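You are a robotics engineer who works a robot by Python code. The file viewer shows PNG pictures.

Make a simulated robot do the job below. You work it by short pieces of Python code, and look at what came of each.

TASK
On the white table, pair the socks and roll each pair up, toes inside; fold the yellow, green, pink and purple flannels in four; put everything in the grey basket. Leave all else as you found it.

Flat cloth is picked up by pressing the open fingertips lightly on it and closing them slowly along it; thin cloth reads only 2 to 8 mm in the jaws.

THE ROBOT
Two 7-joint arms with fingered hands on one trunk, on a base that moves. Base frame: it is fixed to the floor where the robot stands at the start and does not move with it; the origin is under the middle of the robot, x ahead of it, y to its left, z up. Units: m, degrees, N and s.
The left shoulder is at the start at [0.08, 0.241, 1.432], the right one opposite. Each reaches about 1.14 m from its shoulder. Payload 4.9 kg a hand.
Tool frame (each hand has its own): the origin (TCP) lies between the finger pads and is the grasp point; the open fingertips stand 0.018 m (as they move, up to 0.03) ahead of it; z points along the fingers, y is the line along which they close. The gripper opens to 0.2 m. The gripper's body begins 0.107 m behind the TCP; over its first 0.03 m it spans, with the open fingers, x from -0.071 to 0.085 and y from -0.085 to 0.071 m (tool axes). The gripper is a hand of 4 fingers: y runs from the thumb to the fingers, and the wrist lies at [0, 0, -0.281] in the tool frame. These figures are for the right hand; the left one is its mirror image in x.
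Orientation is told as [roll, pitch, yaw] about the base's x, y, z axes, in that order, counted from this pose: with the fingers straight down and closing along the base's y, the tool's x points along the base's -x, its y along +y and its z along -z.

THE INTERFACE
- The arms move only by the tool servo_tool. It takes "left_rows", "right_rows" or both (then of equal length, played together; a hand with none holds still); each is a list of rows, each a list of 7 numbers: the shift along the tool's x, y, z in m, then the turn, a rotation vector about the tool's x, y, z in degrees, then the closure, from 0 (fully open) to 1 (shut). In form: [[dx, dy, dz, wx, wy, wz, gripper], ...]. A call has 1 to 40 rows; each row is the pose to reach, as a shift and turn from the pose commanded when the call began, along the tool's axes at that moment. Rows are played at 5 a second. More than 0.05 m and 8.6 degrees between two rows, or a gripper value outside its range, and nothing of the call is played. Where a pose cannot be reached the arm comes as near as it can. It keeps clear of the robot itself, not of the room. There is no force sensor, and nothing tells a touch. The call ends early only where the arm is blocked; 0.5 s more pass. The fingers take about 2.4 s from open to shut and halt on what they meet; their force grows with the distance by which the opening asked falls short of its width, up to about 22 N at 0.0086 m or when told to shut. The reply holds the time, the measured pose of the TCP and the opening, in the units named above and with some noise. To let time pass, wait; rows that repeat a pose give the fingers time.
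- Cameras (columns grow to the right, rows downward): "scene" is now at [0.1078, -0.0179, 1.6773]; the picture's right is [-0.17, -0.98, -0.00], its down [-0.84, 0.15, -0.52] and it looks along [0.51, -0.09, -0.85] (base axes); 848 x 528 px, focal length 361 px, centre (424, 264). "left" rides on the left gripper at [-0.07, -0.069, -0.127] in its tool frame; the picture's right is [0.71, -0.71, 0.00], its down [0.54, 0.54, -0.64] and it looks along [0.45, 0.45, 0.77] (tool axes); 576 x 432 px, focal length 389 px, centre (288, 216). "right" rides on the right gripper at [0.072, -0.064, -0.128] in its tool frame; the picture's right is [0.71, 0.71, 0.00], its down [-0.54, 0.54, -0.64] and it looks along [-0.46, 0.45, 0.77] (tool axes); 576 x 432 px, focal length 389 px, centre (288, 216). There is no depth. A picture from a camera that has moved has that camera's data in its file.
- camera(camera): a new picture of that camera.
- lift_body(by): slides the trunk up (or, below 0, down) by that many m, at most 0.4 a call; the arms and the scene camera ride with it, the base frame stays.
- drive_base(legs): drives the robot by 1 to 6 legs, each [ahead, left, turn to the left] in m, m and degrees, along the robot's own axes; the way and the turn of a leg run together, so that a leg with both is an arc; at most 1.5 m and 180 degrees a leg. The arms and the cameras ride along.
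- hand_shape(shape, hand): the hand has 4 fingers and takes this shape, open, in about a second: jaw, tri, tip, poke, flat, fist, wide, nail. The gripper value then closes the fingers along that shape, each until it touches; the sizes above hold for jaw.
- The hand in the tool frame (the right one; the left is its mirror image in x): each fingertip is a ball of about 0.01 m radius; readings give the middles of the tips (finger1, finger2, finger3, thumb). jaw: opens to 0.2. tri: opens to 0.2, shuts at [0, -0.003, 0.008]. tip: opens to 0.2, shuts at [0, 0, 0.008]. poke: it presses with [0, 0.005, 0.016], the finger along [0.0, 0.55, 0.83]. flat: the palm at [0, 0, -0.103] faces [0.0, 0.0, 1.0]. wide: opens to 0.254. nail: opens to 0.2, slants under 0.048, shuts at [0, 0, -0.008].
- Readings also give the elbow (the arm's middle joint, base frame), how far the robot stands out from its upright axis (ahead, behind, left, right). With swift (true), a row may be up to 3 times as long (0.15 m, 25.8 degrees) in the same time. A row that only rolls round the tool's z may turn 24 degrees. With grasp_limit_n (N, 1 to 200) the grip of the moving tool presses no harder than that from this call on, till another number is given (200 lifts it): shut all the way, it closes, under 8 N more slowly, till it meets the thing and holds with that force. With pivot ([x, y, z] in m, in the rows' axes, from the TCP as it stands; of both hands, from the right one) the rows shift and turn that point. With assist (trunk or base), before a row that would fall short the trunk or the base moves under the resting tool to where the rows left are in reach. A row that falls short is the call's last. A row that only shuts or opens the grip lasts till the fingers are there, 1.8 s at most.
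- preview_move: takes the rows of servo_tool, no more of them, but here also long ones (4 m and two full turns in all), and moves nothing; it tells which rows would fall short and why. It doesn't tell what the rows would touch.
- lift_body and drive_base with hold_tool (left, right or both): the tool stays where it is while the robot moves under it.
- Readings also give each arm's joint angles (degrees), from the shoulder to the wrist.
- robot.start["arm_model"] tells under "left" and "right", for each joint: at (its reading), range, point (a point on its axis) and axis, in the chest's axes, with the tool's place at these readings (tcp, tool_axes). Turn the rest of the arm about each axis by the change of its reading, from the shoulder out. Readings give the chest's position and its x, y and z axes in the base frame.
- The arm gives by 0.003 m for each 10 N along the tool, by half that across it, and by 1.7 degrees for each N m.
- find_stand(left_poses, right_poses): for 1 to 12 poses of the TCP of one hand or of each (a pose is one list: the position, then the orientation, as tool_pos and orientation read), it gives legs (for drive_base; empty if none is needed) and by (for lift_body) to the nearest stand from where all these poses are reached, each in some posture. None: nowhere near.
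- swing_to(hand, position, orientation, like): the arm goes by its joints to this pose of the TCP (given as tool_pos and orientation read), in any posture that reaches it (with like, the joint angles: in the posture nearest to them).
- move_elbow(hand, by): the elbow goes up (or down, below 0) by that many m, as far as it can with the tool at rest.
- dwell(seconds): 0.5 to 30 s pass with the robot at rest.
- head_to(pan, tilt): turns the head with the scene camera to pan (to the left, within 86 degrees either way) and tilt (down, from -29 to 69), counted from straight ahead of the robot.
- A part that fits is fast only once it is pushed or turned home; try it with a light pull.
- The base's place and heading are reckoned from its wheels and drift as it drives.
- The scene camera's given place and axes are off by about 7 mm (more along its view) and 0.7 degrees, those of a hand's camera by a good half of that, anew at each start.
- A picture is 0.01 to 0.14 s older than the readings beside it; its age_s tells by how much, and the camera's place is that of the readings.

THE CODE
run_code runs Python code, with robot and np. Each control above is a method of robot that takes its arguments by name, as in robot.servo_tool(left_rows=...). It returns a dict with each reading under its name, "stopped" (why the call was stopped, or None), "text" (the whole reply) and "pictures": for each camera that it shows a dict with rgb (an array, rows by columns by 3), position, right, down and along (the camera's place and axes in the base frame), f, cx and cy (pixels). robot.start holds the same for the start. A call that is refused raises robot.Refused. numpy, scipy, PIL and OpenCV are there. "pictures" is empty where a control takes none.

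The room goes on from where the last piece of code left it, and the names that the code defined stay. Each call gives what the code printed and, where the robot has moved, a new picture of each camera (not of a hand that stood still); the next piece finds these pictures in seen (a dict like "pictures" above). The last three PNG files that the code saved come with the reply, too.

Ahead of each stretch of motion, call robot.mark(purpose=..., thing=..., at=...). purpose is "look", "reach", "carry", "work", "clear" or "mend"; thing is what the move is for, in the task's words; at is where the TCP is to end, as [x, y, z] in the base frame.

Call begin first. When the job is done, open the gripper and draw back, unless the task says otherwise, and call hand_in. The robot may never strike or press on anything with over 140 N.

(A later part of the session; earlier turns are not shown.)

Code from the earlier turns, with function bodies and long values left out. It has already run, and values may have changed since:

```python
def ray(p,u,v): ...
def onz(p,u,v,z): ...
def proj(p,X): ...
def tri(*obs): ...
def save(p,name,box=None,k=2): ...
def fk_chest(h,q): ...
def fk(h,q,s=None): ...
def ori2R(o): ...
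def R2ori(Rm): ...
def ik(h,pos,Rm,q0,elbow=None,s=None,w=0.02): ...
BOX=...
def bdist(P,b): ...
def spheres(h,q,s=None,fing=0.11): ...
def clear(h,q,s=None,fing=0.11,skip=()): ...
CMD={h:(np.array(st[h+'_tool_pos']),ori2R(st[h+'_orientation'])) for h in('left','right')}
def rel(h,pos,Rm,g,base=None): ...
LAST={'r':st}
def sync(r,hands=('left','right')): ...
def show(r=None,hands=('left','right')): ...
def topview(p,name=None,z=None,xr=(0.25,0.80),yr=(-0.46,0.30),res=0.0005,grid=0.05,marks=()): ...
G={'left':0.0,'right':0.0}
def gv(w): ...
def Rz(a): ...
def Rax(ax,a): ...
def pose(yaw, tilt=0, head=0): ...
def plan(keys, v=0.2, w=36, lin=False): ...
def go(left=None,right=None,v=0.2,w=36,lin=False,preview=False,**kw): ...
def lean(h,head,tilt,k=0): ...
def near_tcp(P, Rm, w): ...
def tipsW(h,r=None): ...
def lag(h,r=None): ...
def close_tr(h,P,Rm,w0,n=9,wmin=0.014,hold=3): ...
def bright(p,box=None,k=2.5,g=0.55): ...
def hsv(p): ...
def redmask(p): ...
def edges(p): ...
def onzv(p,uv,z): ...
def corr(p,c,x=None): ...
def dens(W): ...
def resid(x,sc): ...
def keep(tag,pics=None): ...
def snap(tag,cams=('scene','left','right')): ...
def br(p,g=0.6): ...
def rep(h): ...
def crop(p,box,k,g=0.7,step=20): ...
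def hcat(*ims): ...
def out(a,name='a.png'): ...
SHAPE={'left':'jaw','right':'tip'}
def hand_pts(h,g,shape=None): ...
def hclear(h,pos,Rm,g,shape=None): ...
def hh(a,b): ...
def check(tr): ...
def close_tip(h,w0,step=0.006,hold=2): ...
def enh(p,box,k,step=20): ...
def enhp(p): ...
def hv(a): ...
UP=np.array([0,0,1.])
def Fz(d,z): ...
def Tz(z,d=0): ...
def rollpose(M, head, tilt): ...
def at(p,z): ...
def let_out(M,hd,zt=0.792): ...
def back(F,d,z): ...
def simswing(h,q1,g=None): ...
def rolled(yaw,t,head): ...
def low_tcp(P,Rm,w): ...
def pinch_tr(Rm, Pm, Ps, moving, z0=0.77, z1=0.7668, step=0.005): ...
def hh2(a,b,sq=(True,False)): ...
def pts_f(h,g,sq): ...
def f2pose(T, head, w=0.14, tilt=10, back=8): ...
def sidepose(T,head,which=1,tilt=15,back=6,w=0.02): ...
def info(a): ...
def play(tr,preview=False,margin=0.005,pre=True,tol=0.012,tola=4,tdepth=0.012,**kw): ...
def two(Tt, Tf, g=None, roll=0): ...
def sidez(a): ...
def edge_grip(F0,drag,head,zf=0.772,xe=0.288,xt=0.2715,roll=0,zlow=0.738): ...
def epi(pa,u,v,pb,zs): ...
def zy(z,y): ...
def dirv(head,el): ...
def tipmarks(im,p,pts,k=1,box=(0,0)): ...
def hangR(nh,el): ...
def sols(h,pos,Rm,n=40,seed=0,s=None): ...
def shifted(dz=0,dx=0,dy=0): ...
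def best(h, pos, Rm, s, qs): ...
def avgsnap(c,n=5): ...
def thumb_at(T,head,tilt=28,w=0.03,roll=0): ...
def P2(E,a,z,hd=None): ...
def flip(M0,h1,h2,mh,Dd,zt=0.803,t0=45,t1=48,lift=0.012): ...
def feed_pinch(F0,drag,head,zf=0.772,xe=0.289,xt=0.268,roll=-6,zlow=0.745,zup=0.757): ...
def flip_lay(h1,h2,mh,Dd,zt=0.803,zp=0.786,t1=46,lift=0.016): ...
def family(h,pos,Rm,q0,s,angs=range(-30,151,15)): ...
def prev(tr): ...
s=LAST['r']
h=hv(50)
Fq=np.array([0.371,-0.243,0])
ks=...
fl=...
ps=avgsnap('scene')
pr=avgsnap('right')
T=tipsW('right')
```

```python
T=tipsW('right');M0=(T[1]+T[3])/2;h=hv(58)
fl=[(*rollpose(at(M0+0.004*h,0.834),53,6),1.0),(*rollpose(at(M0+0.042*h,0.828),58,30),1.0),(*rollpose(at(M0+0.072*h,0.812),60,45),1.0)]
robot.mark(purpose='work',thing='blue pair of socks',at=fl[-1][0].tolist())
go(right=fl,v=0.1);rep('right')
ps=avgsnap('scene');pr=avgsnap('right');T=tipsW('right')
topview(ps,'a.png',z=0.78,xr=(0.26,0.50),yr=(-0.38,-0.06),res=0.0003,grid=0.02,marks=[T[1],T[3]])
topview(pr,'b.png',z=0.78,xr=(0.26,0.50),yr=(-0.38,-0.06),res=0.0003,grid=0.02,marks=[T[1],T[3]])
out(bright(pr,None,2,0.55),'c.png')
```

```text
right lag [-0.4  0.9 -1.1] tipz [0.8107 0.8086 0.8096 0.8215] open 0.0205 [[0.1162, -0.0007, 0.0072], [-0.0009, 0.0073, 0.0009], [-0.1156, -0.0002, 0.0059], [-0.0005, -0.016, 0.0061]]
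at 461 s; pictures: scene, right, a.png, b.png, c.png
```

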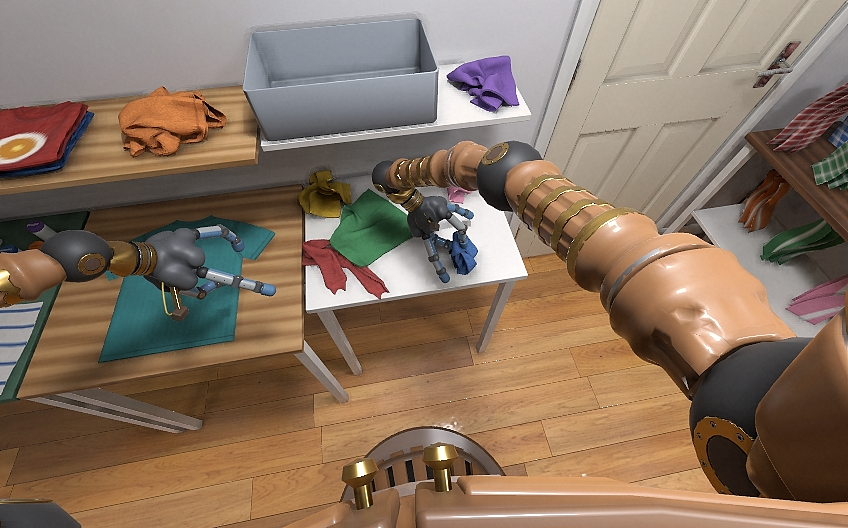

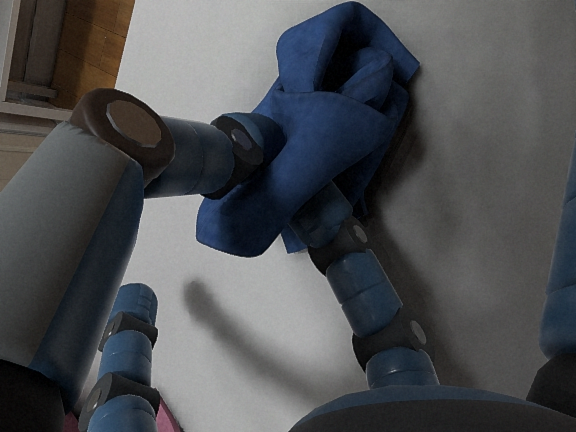

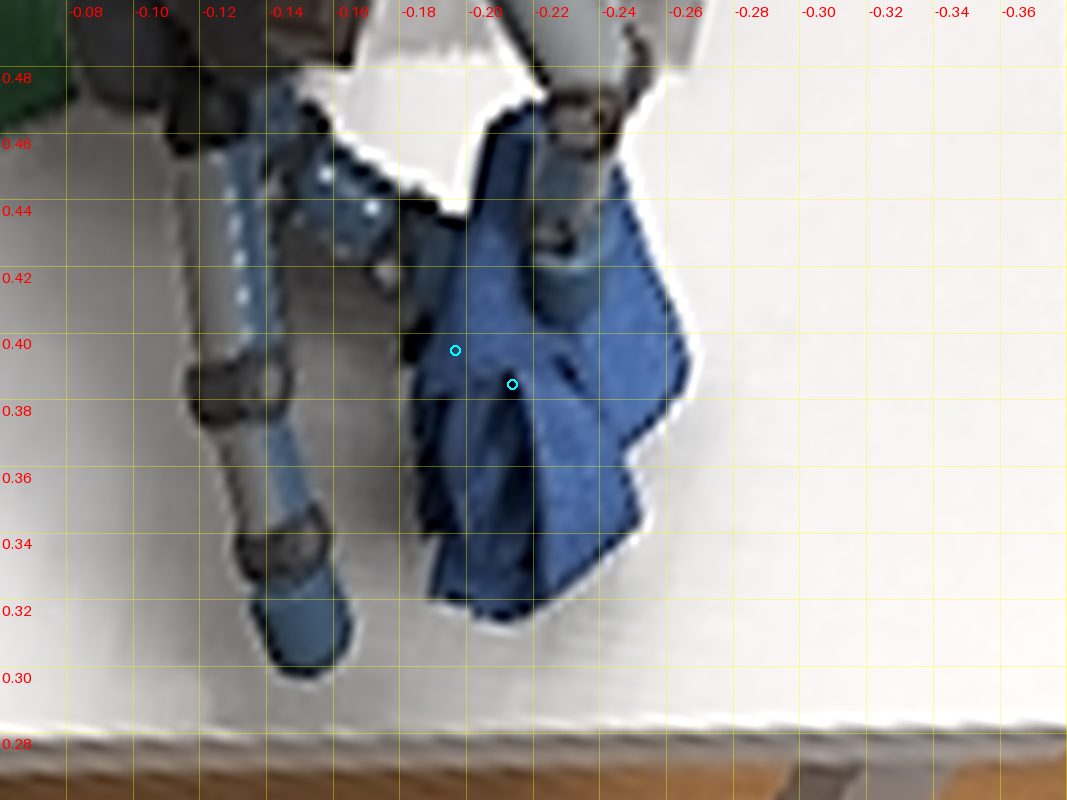

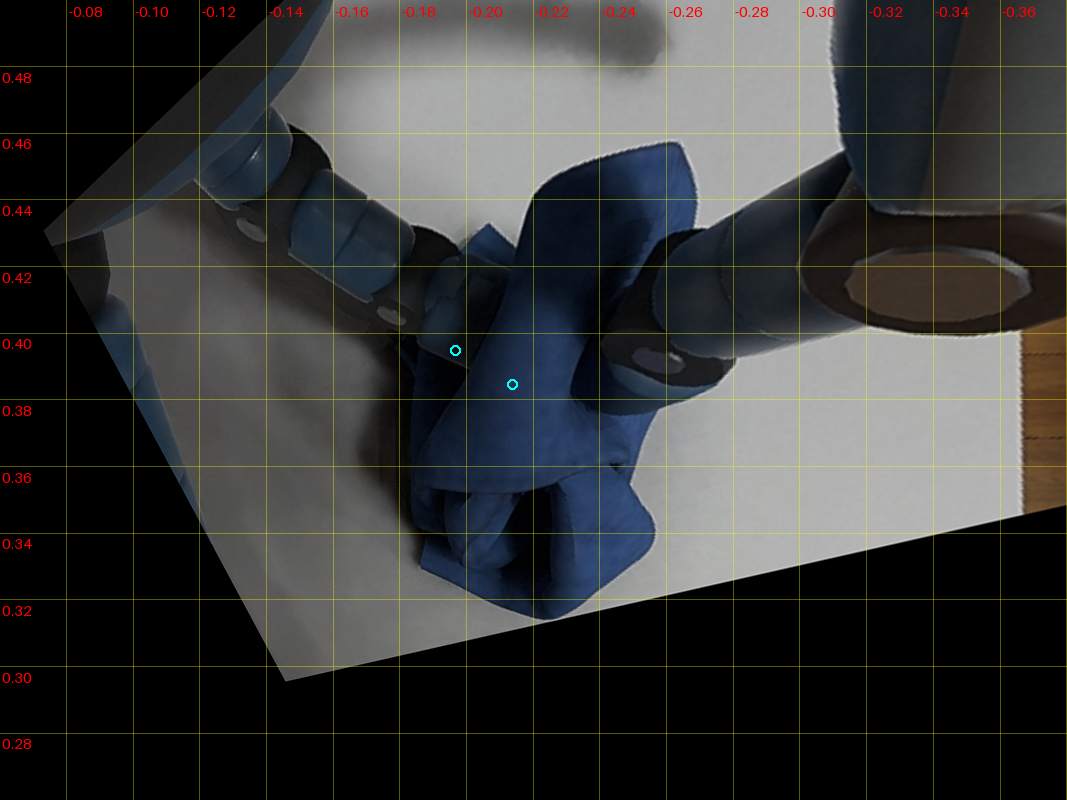

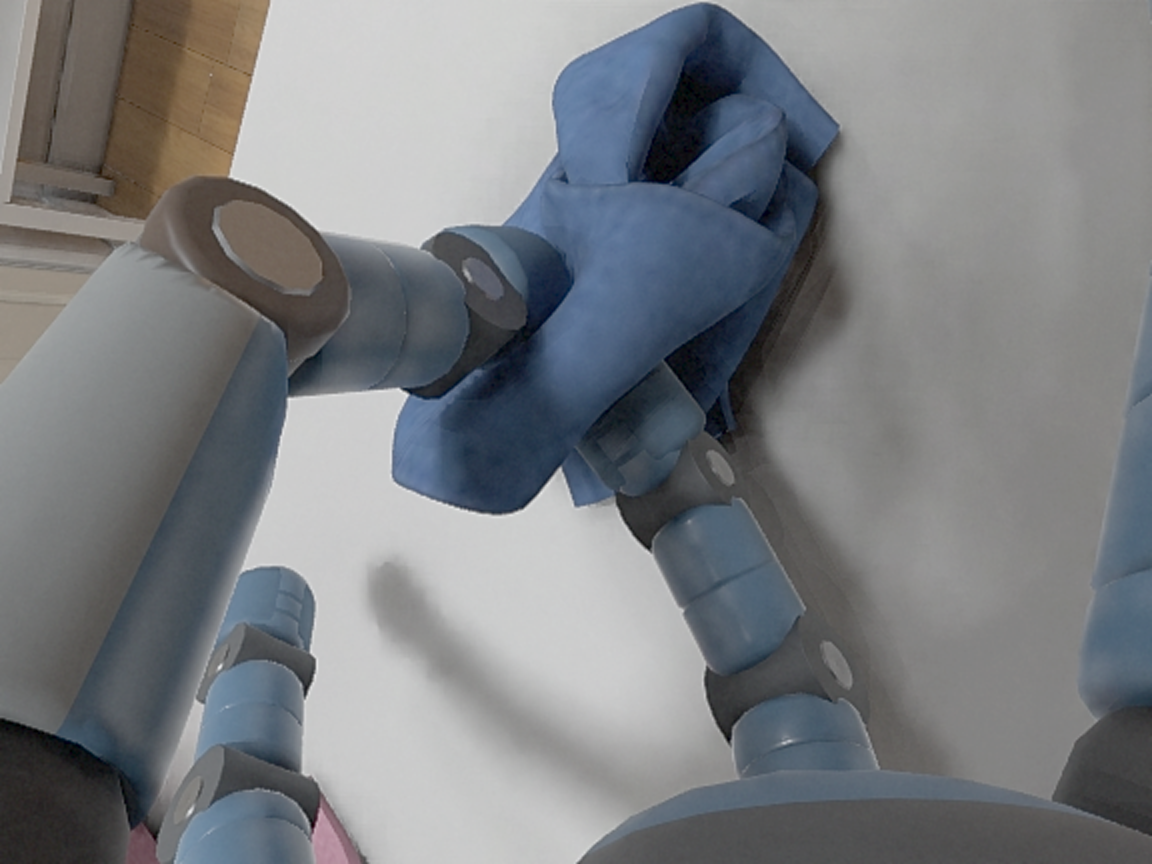

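```python
T=tipsW('right');M0=(T[1]+T[3])/2;h=hv(72)
M1=at(M0+0.024*hv(112),0.808);Tt=M1-0.007*h+0.008*UP
ks=[(*rollpose(M1,72,45),1.0,0.6),(*two(Tt,M1+0.020*h-0.008*UP),0.6),(*two(at(Tt-0.002*h,0.810),at(M1+0.044*h,0.803)),0.6),(*two(at(Tt-0.006*h,0.795),at(M1+0.052*h,0.806)),0.7)]
robot.mark(purpose='work',thing='blue pair of socks',at=ks[-1][0].tolist())
go(right=ks,v=0.1);rep('right')
ps=avgsnap('scene');pr=avgsnap('right');T=tipsW('right')
topview(ps,'a.png',z=0.78,xr=(0.26,0.50),yr=(-0.38,-0.06),res=0.0003,grid=0.02,marks=[T[1],T[3]])
topview(pr,'b.png',z=0.78,xr=(0.26,0.50),yr=(-0.38,-0.06),res=0.0003,grid=0.02,marks=[T[1],T[3]])
out(bright(pr,None,2,0.55),'c.png')
```

```text
near: {('right', 'table'): (0.022, 'finger', 13)}
right lag [-0.4  0.2 -1.3] tipz [0.8218 0.8044 0.8189 0.7941] open 0.0455 [[0.1462, 0.0002, -0.0144], [0.0003, 0.0333, 0.0083], [-0.1458, -0.0002, -0.0125], [-0.0004, -0.0331, 0.0076]]
at 465 s; pictures: scene, right, a.png, b.png, c.png
```

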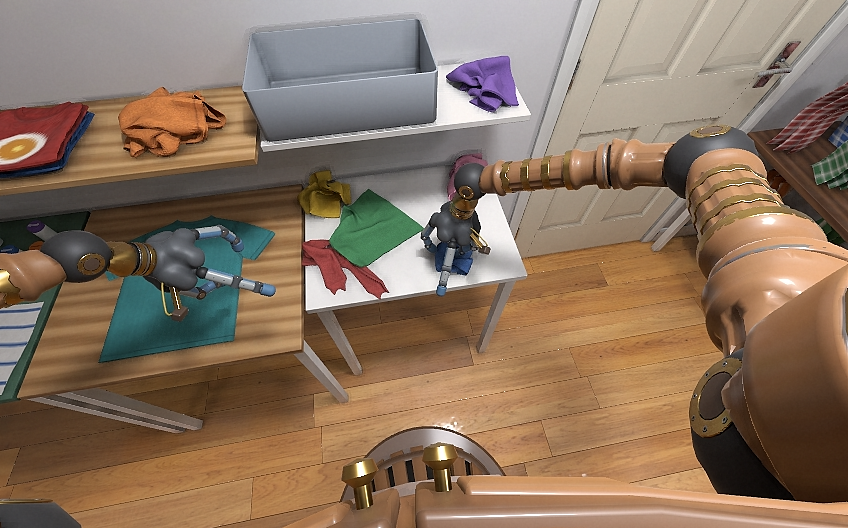

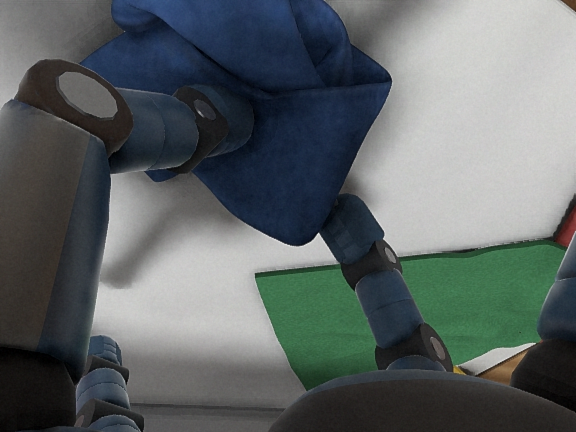

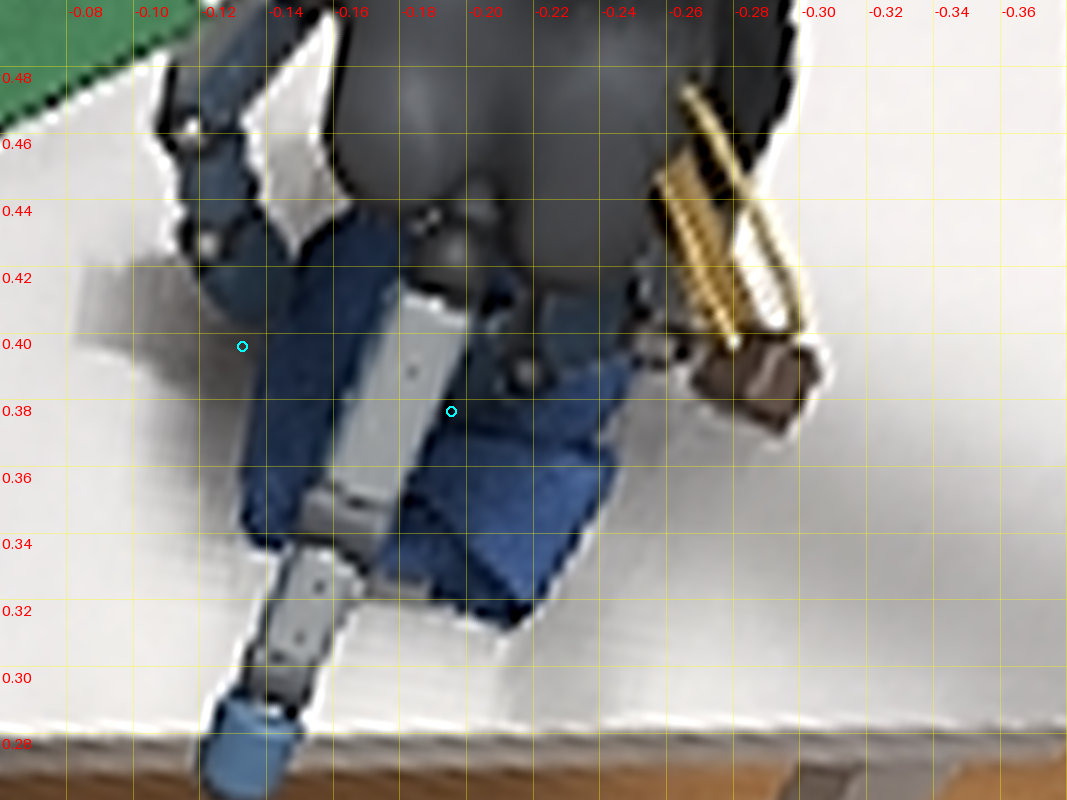

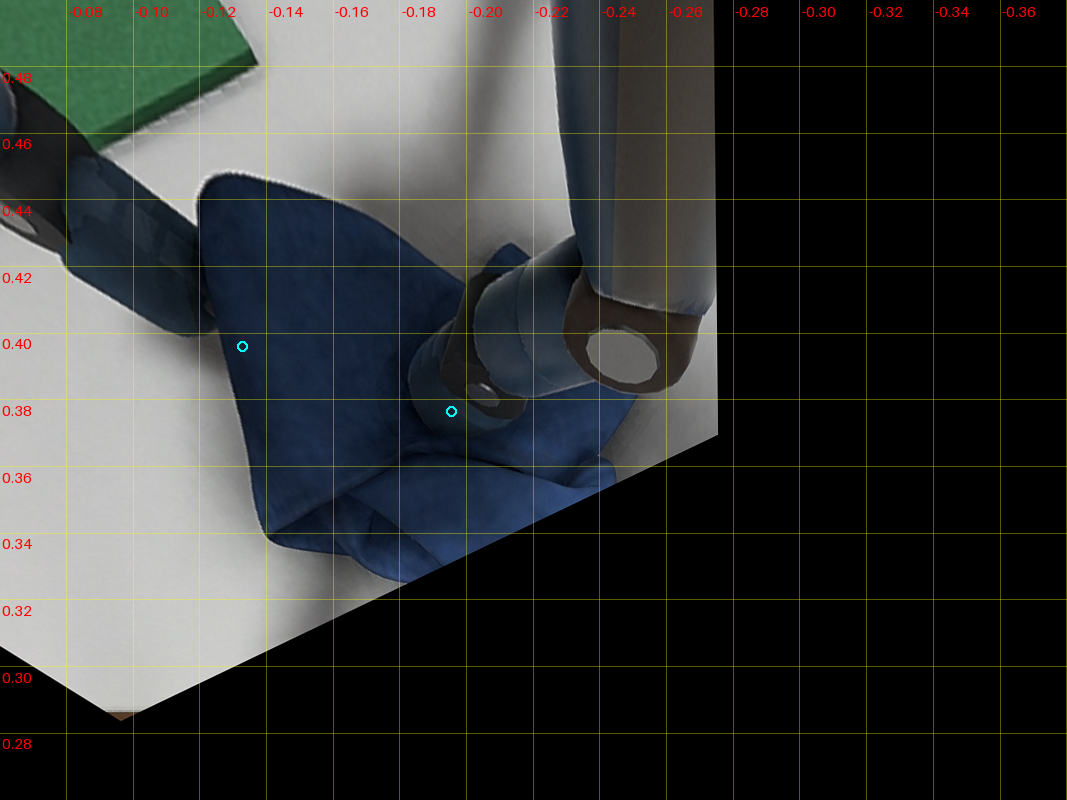

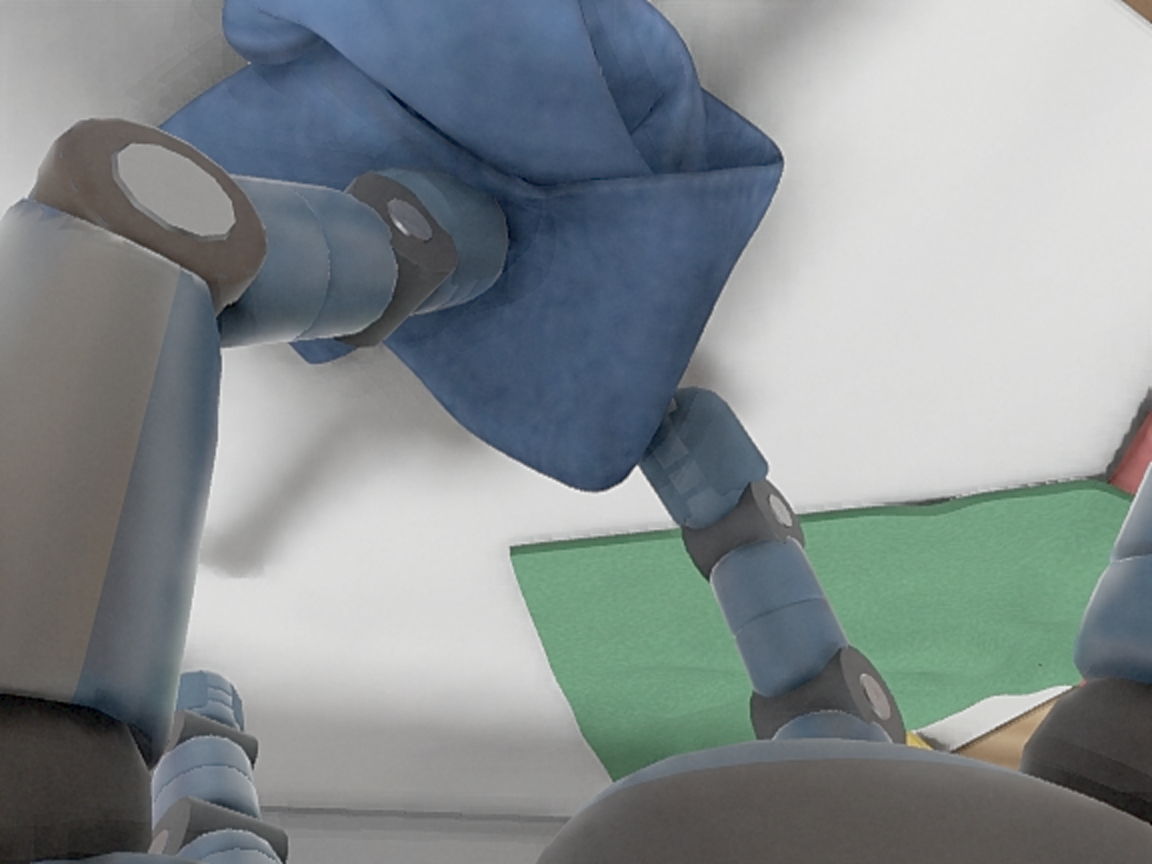

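```python
Rm=pose(75-90,0,0)
robot.mark(purpose='reach',thing='blue pair of socks',at=[0.372,-0.19,0.85])
go(right=[(CMD['right'][0]+[0,0,0.03],None,None,0.5),([0.372,-0.19,0.86],Rm,gv(0.10),0.7)])
r=robot.hand_shape(shape='jaw',hand='right');sync(r,hands=());SHAPE['right']='jaw';G['right']=0.0;rep('right')
ps=avgsnap('scene');pr=avgsnap('right');T=tipsW('right')
topview(ps,'a.png',z=0.78,xr=(0.26,0.50),yr=(-0.35,-0.03),res=0.0003,grid=0.02)
topview(pr,'b.png',z=0.78,xr=(0.26,0.50),yr=(-0.35,-0.03),res=0.0003,grid=0.02)
out(bright(pr,None,2,0.55),'c.png')
```

```text
right lag [-0.3  0.5 -0.9] tipz [0.8517 0.8518 0.851  0.849 ] open 0.1917 [[0.1115, -0.0001, 0.0076], [0.0001, 0.1081, 0.0077], [-0.1104, -0.0001, 0.0079], [0.0002, -0.1079, 0.0097]]
at 467 s; pictures: scene, right, a.png, b.png, c.png
```

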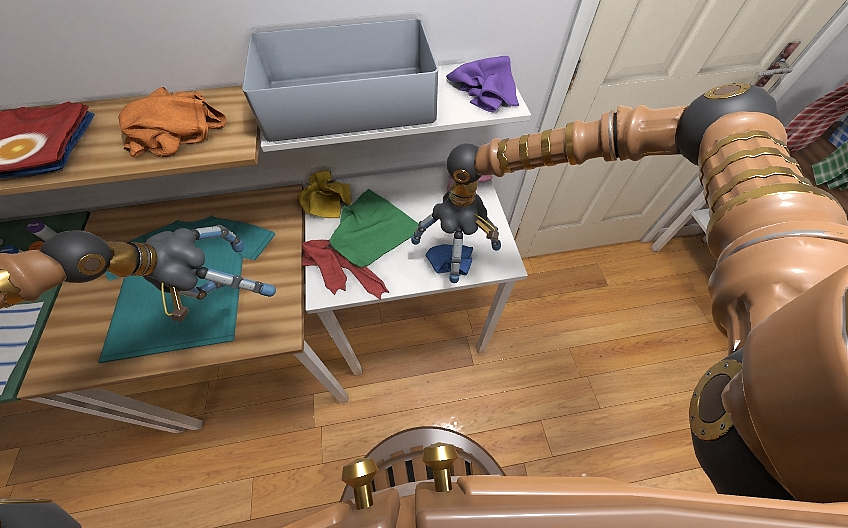

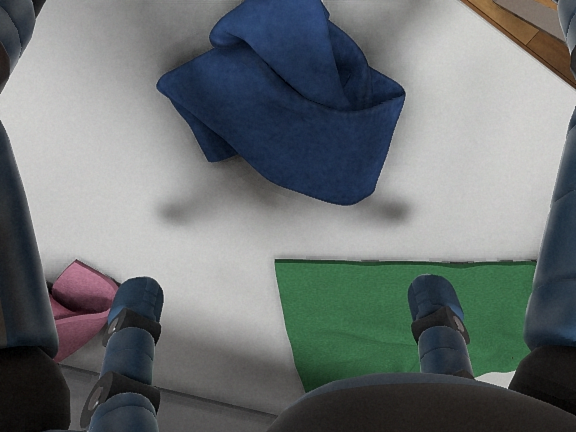

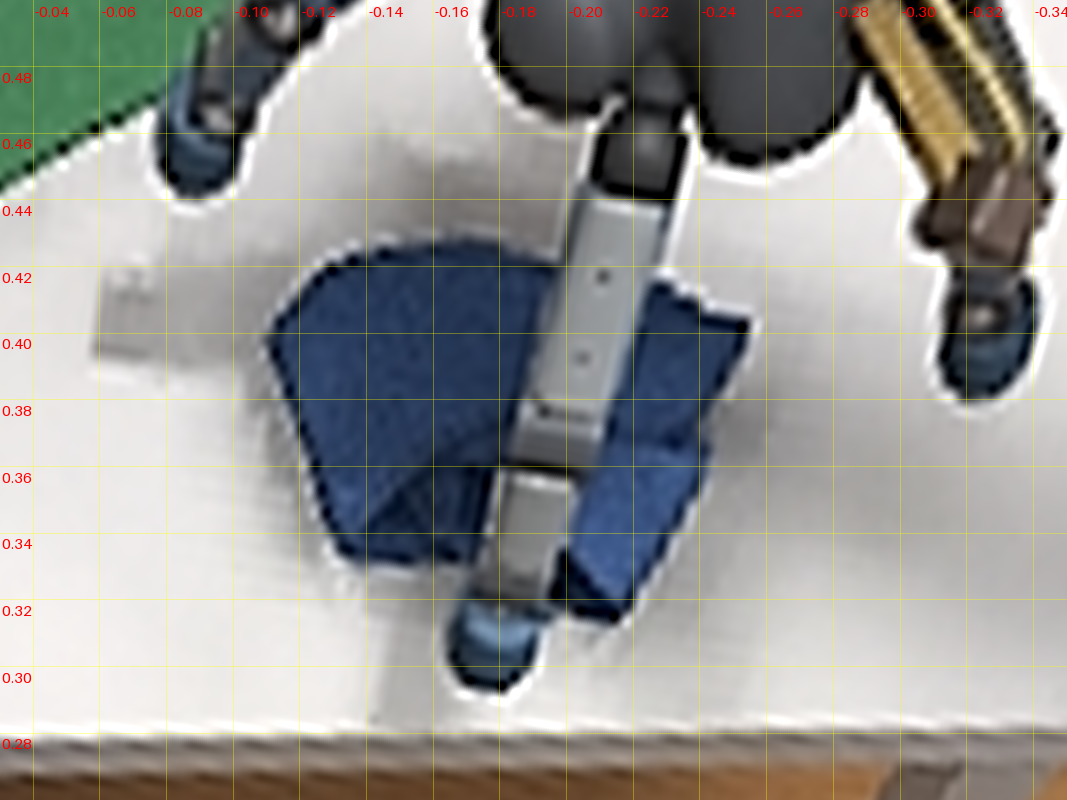

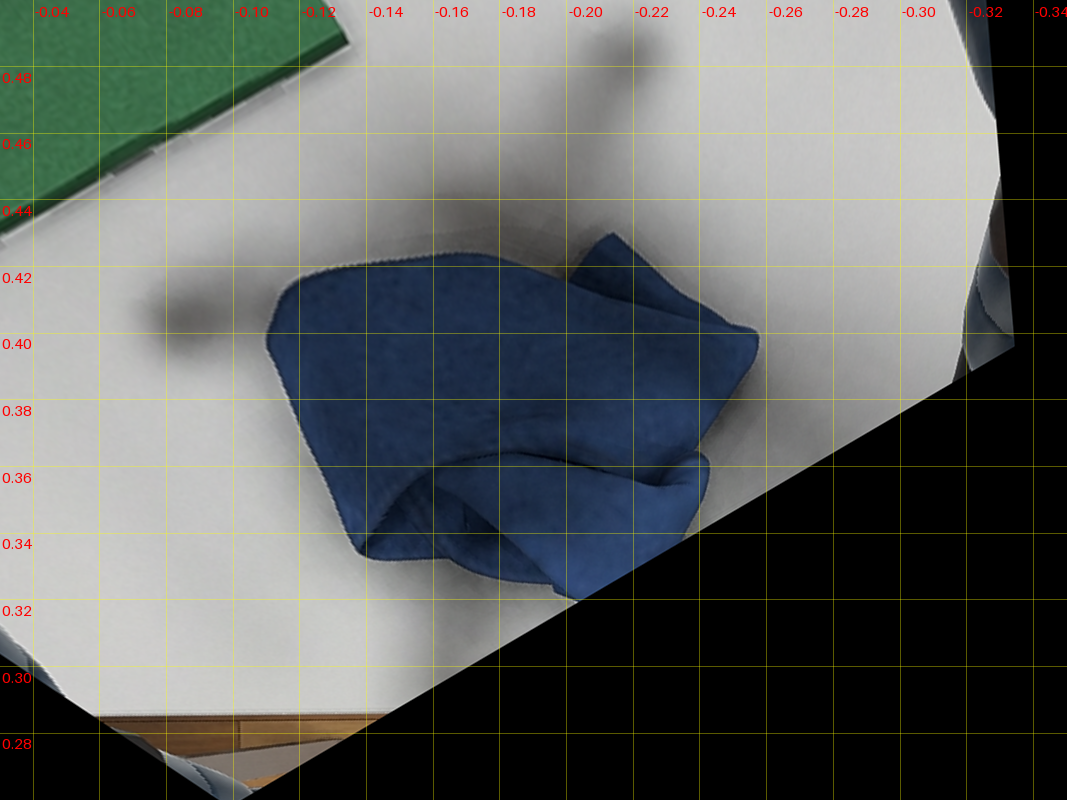

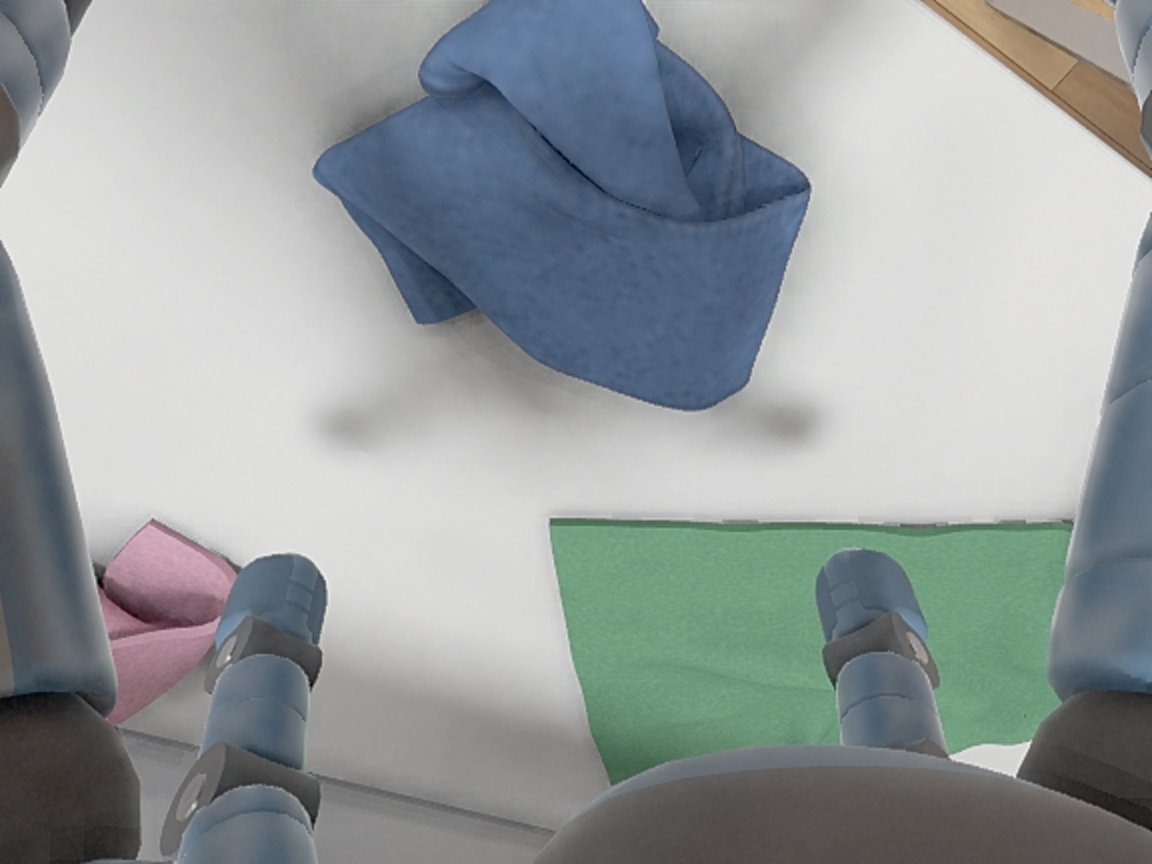

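```python
C=np.array([0.375,-0.168,0.]);Rm=pose(88-90,-4,88)
def claw(C,Rm,r,zlow):
    T=np.array([[r,0,.008],[0,r,.008],[-r,0,.008],[0,-r,.008]])@Rm.T
    return (at(C,zlow-T[:,2].min())-at(0.008*Rm[:,2],0),Rm,gv(2*r-0.02))
ks=[(*claw(C,Rm,0.078,0.812),0.7),(*claw(C,Rm,0.075,0.7738),0.6)]
for r_ in(0.06,0.045,0.03): ks.append((*claw(C,Rm,r_,0.7738),0.5))
robot.mark(purpose='reach',thing='blue pair of socks',at=ks[-1][0].tolist())
play(plan({'right':ks}),grasp_limit_n=8);rep('right')
ps=avgsnap('scene');pr=avgsnap('right');T=tipsW('right')
topview(ps,'a.png',z=0.78,xr=(0.26,0.50),yr=(-0.35,-0.03),res=0.0003,grid=0.02,marks=T)
out(bright(pr,None,2,0.55),'c.png')
```

```text
near: {('right', 'table'): (0.001, 'finger', 6)}
right lag [-0.5  0.2 -0.6] tipz [0.7798 0.7777 0.7794 0.7796] open 0.0591 [[0.0283, -0.0004, 0.0036], [-0.0007, 0.0277, 0.0037], [-0.0278, 0.0002, 0.0038], [0.001, -0.036, 0.0062]]
at 473 s; pictures: scene, right, a.png, c.png
```

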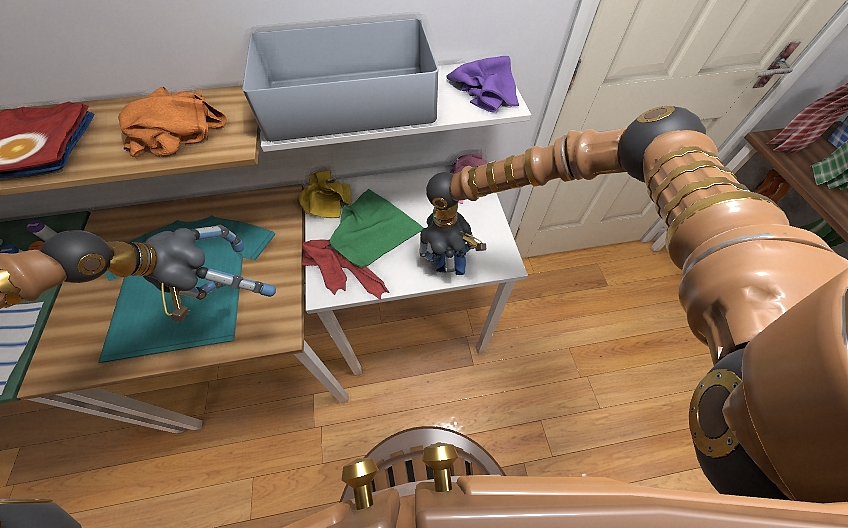

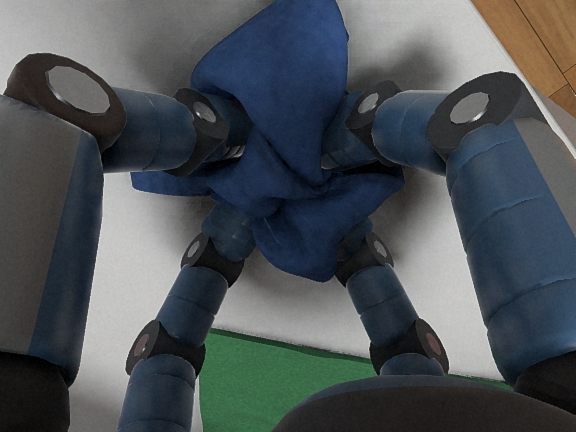

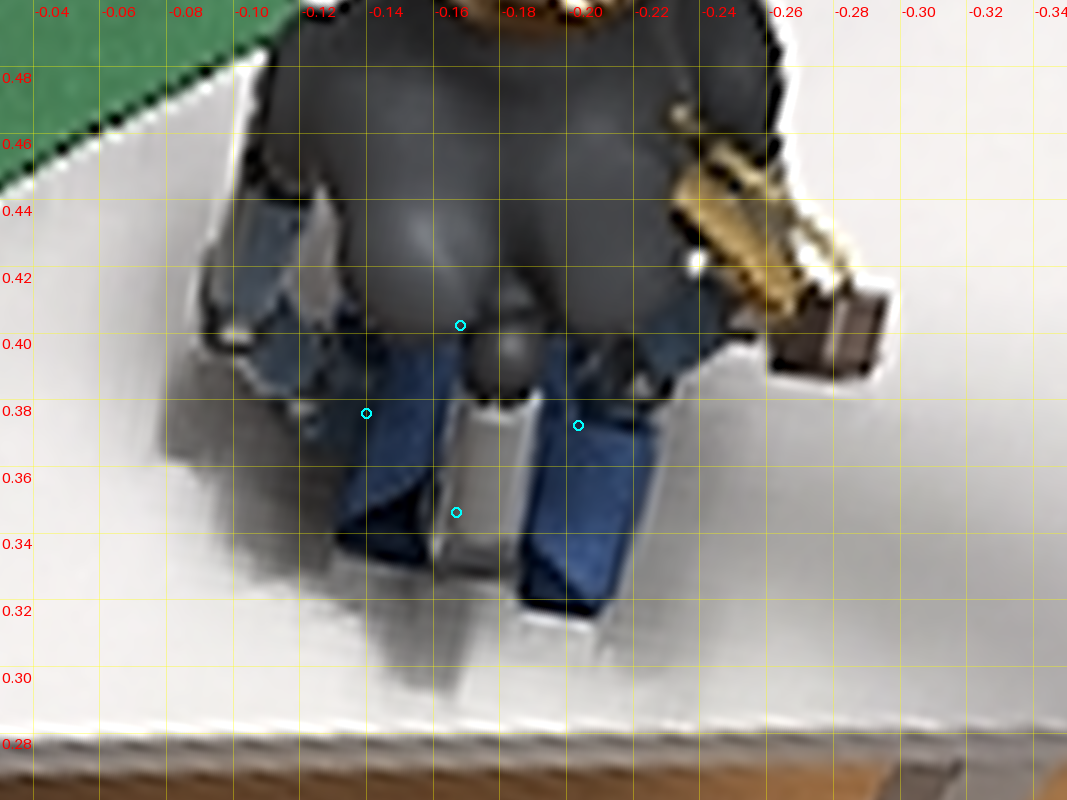

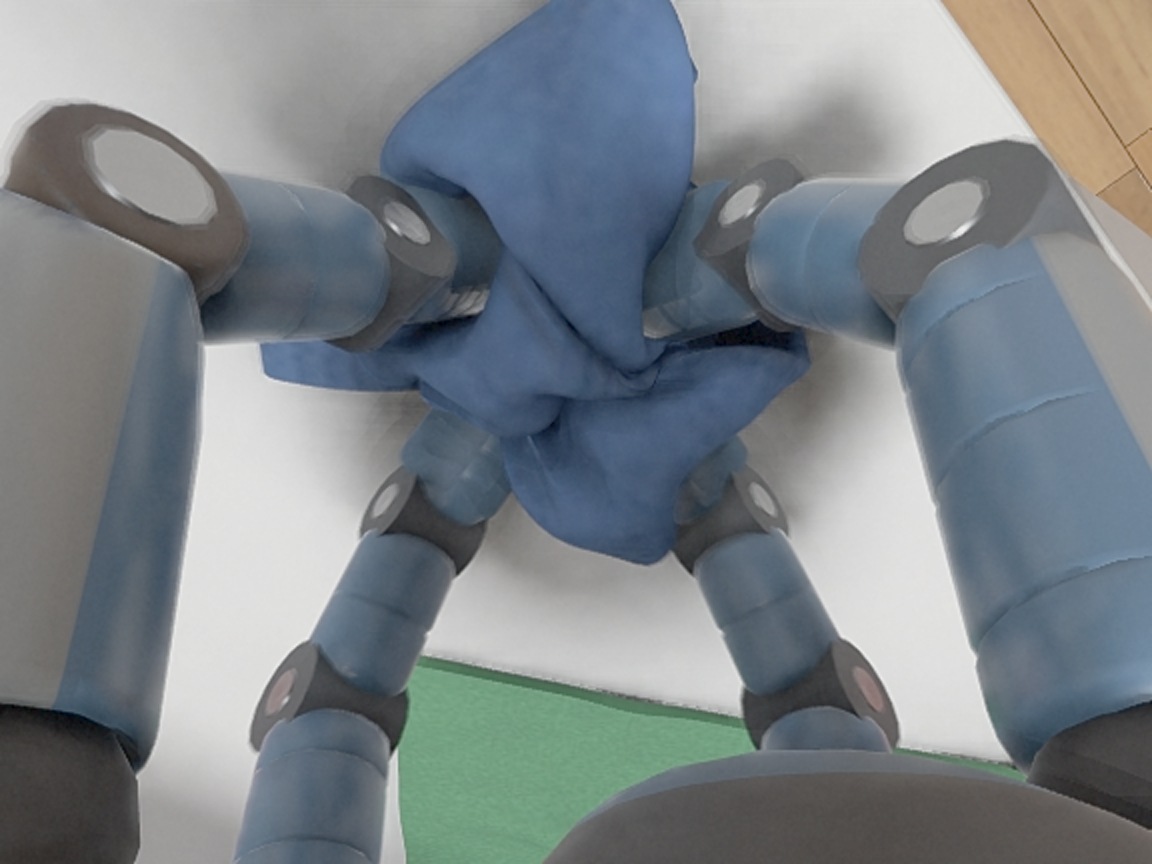

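```python
P,Rm=CMD['right']
ks=[(P,Rm,gv(0.03),0.5),(P+[0,0,0.03],Rm,None,0.7),(P+[0,0,0.11],Rm,None,0.8)]
robot.mark(purpose='carry',thing='blue pair of socks',at=ks[-1][0].tolist())
go(right=ks);rep('right')
ps=avgsnap('scene');pr=avgsnap('right')
out(crop(ps,(400,180,530,290),8,0.6,10),'a.png')
out(bright(pr,None,2,0.55),'c.png')
```

```text
near: {('right', 'table'): (0.001, 'finger', 0)}
right lag [-0.5  0.4 -1. ] tipz [0.8883 0.8874 0.8889 0.8885] open 0.035 [[0.0189, 0.0009, 0.0046], [0.0001, 0.0194, 0.0042], [-0.0199, -0.0002, 0.004], [0.0002, -0.0262, 0.0062]]
at 477 s; pictures: scene, right, a.png, c.png
```

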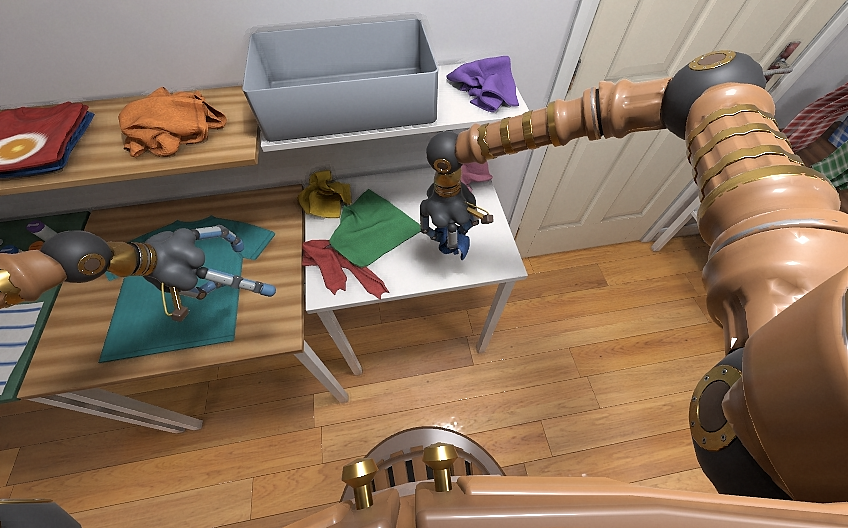

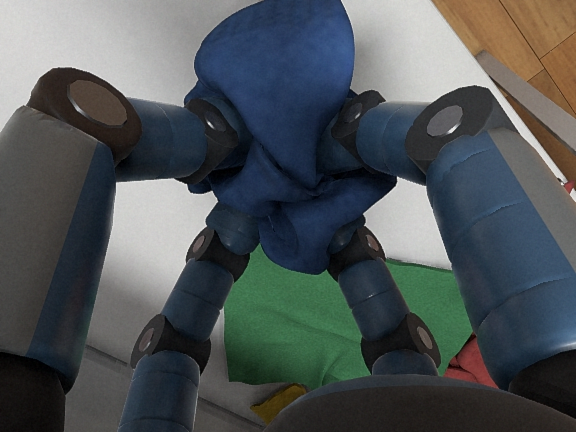

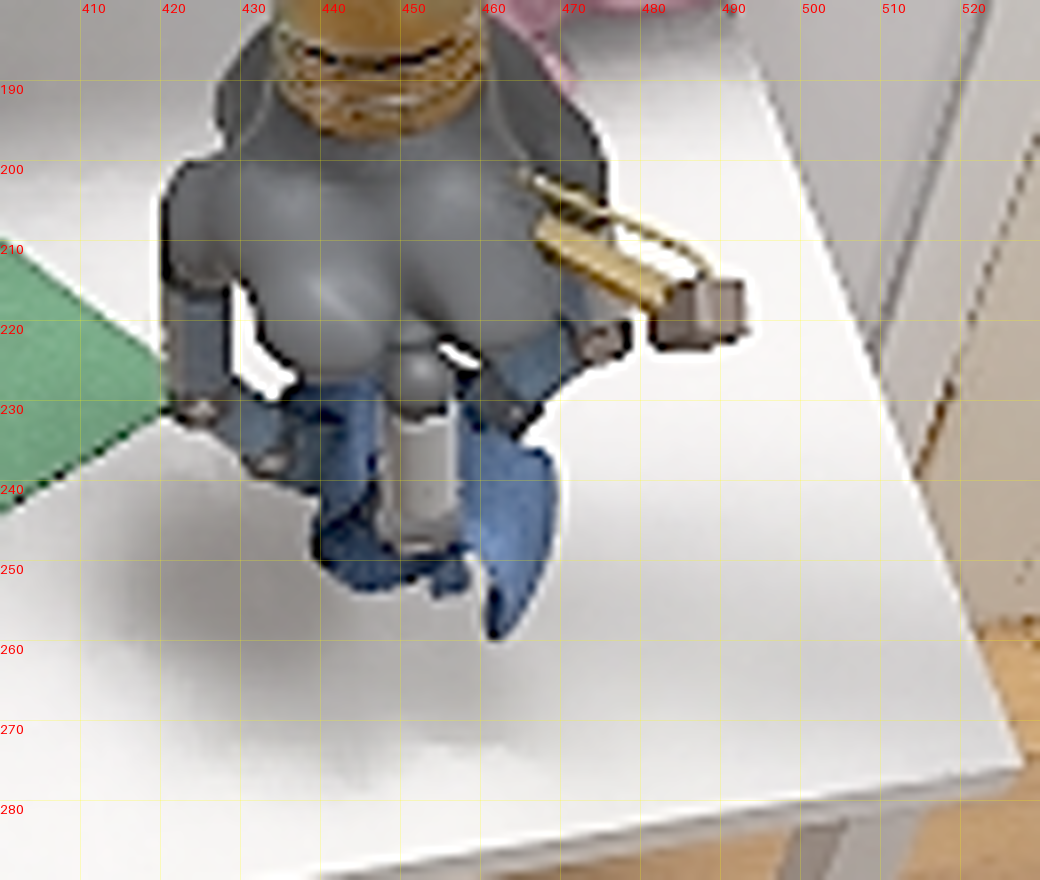

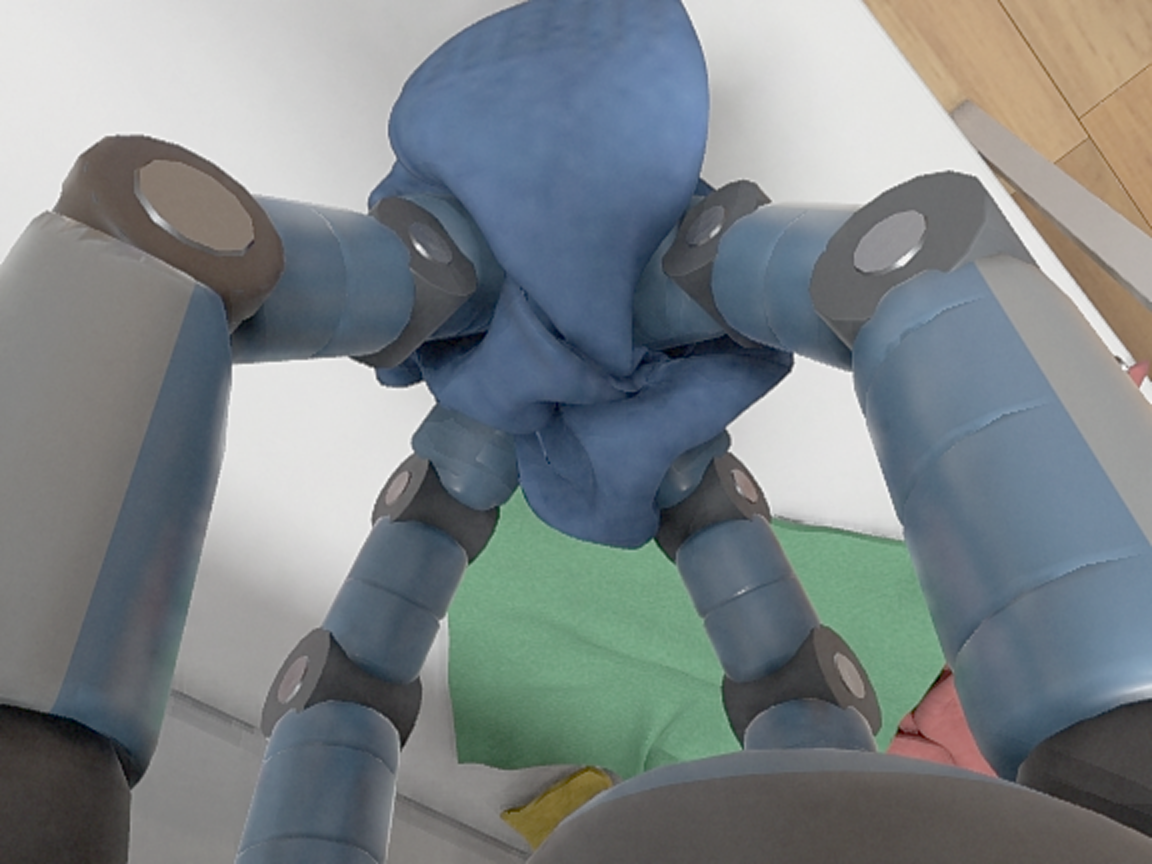

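```python
s=LAST['r'];print(s['right_joint angles'],s['chest position'])
for head in (90,45,60):
  for lean in (8,14,20):
    for x in (0.645,0.66,0.675):
        Rm=Rax([0,-1,0],lean)@Rax([-1,0,0],8)@pose(head-90,0,0)
        P=np.array([x,-0.06,1.15]);c=hclear('right',P,Rm,gv(0.08))
        print(head,lean,x,Rm[:,2].round(2),{k:c[k][0] for k in('bF','bB','bR')},best('right',P,Rm,s,s['right_joint angles']))
```

```text
[33.9, 85.8, -119.5, 95.7, 80.2, -64.8, -22.1] [-0.2825, 0.0016, 1.4321]
90 8 0.645 [ 0.14 -0.14 -0.98] {'bF': 0.007, 'bB': 0.027, 'bR': 0.018} (23, 75, [3, 85, -76, 38, 65, -92, -56])
90 8 0.66 [ 0.14 -0.14 -0.98] {'bF': 0.021, 'bB': 0.012, 'bR': 0.018} (25, 75, [-1, 86, -75, 28, 65, -90, -61])
90 8 0.675 [ 0.14 -0.14 -0.98] {'bF': 0.031, 'bB': -0.003, 'bR': 0.018} None
90 14 0.645 [ 0.24 -0.14 -0.96] {'bF': -0.002, 'bB': 0.033, 'bR': 0.018} (25, 75, [8, 83, -76, 51, 61, -90, -49])
90 14 0.66 [ 0.24 -0.14 -0.96] {'bF': 0.005, 'bB': 0.018, 'bR': 0.018} (26, 75, [6, 84, -76, 44, 61, -89, -52])
90 14 0.675 [ 0.24 -0.14 -0.96] {'bF': 0.014, 'bB': 0.003, 'bR': 0.018} (28, 75, [3, 85, -76, 37, 61, -87, -56])
90 20 0.645 [ 0.34 -0.14 -0.93] {'bF': -0.017, 'bB': 0.04, 'bR': 0.018} (27, 75, [12, 81, -77, 60, 56, -88, -43])
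90 20 0.66 [ 0.34 -0.14 -0.93] {'bF': -0.008, 'bB': 0.025, 'bR': 0.018} (28, 75, [10, 82, -77, 55, 57, -87, -46])
90 20 0.675 [ 0.34 -0.14 -0.93] {'bF': -0.003, 'bB': 0.01, 'bR': 0.018} (30, 75, [8, 83, -77, 50, 57, -85, -48])
45 8 0.645 [ 0.14 -0.14 -0.98] {'bF': 0.003, 'bB': 0.047, 'bR': 0.039} (23, 75, [3, 85, -76, 38, 65, -92, -11])
45 8 0.66 [ 0.14 -0.14 -0.98] {'bF': 0.001, 'bB': 0.032, 'bR': 0.039} (25, 75, [-1, 86, -75, 28, 65, -90, -16])
45 8 0.675 [ 0.14 -0.14 -0.98] {'bF': 0.003, 'bB': 0.017, 'bR': 0.039} None
45 14 0.645 [ 0.24 -0.14 -0.96] {'bF': 0.005, 'bB': 0.052, 'bR': 0.039} (25, 75, [8, 83, -76, 51, 61, -90, -4])
45 14 0.66 [ 0.24 -0.14 -0.96] {'bF': -0.009, 'bB': 0.037, 'bR': 0.039} (26, 75, [6, 84, -76, 44, 61, -89, -7])
45 14 0.675 [ 0.24 -0.14 -0.96] {'bF': -0.013, 'bB': 0.022, 'bR': 0.039} (28, 75, [3, 85, -76, 37, 61, -87, -11])
45 20 0.645 [ 0.34 -0.14 -0.93] {'bF': -0.004, 'bB': 0.055, 'bR': 0.039} (27, 75, [12, 81, -77, 60, 56, -88, 2])
45 20 0.66 [ 0.34 -0.14 -0.93] {'bF': -0.0, 'bB': 0.04, 'bR': 0.039} (28, 75, [10, 82, -77, 55, 57, -87, -1])
45 20 0.675 [ 0.34 -0.14 -0.93] {'bF': -0.015, 'bB': 0.025, 'bR': 0.039} (30, 75, [8, 83, -77, 50, 57, -85, -3])
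60 8 0.645 [ 0.14 -0.14 -0.98] {'bF': 0.006, 'bB': 0.037, 'bR': 0.028} (23, 75, [3, 85, -76, 38, 65, -92, -26])
60 8 0.66 [ 0.14 -0.14 -0.98] {'bF': 0.005, 'bB': 0.022, 'bR': 0.028} (25, 75, [-1, 86, -75, 28, 65, -90, -31])
60 8 0.675 [ 0.14 -0.14 -0.98] {'bF': 0.008, 'bB': 0.007, 'bR': 0.028} None
60 14 0.645 [ 0.24 -0.14 -0.96] {'bF': 0.003, 'bB': 0.044, 'bR': 0.028} (25, 75, [8, 83, -76, 51, 61, -90, -19])
60 14 0.66 [ 0.24 -0.14 -0.96] {'bF': -0.007, 'bB': 0.029, 'bR': 0.028} (26, 75, [6, 84, -76, 44, 61, -89, -22])
60 14 0.675 [ 0.24 -0.14 -0.96] {'bF': -0.008, 'bB': 0.014, 'bR': 0.028} (28, 75, [3, 85, -76, 37, 61, -87, -26])
60 20 0.645 [ 0.34 -0.14 -0.93] {'bF': -0.012, 'bB': 0.05, 'bR': 0.028} (27, 75, [12, 81, -77, 60, 56, -88, -13])
60 20 0.66 [ 0.34 -0.14 -0.93] {'bF': -0.001, 'bB': 0.035, 'bR': 0.028} (28, 75, [10, 82, -77, 55, 57, -87, -16])
60 20 0.675 [ 0.34 -0.14 -0.93] {'bF': -0.016, 'bB': 0.02, 'bR': 0.028} (30, 75, [8, 83, -77, 50, 57, -85, -18])
at 477 s; pictures: none, as the robot has not moved
```

```python
def bpose(head,lean,side=0): return Rax([0,-1,0],lean)@Rax([-1,0,0],side)@pose(head-90,0,0)
ks=[([0.385,-0.14,1.08],bpose(89,14),None),([0.42,-0.08,1.29],bpose(90,30),None),([0.53,-0.03,1.345],bpose(90,32),None),([0.645,0.0,1.315],bpose(90,24),None)]
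dn=[([0.654,0.0,1.21],bpose(90,12),None),([0.654,-0.07,1.15],bpose(90,8,8),None)]
print(prev(plan({'right':ks+dn})),check(plan({'right':ks+dn})))
robot.mark(purpose='carry',thing='blue pair of socks',at=dn[-1][0])
go(right=ks);rep('right');print(LAST['r']['right_joint angles'],LAST['r']['chest position'])
ps=avgsnap('scene');pr=avgsnap('right')
out(crop(ps,(230,0,450,160),5,0.7,10),'a.png')
out(crop(pr,(0,0,576,432),2,0.6,40),'c.png')
```

```text
['every row is in reach'] {('right', 'shelf'): (0.004, 'finger', 24), ('right', 'bF'): (0.018, 'cam', 24), ('right', 'bR'): (0.018, 'finger', 24)}
right lag [ 0.1  0.3 -0.4] tipz [1.3029 1.3108 1.319  1.3088] open 0.035 [[0.0176, -0.0005, 0.005], [0.0001, 0.0194, 0.0042], [-0.0199, -0.0002, 0.004], [0.0002, -0.0262, 0.0062]]
[12.1, 103.0, -91.8, 61.4, 83.8, -78.9, -39.2] [-0.2818, 0.0024, 1.4331]
at 482 s; pictures: scene, right, a.png, c.png
```

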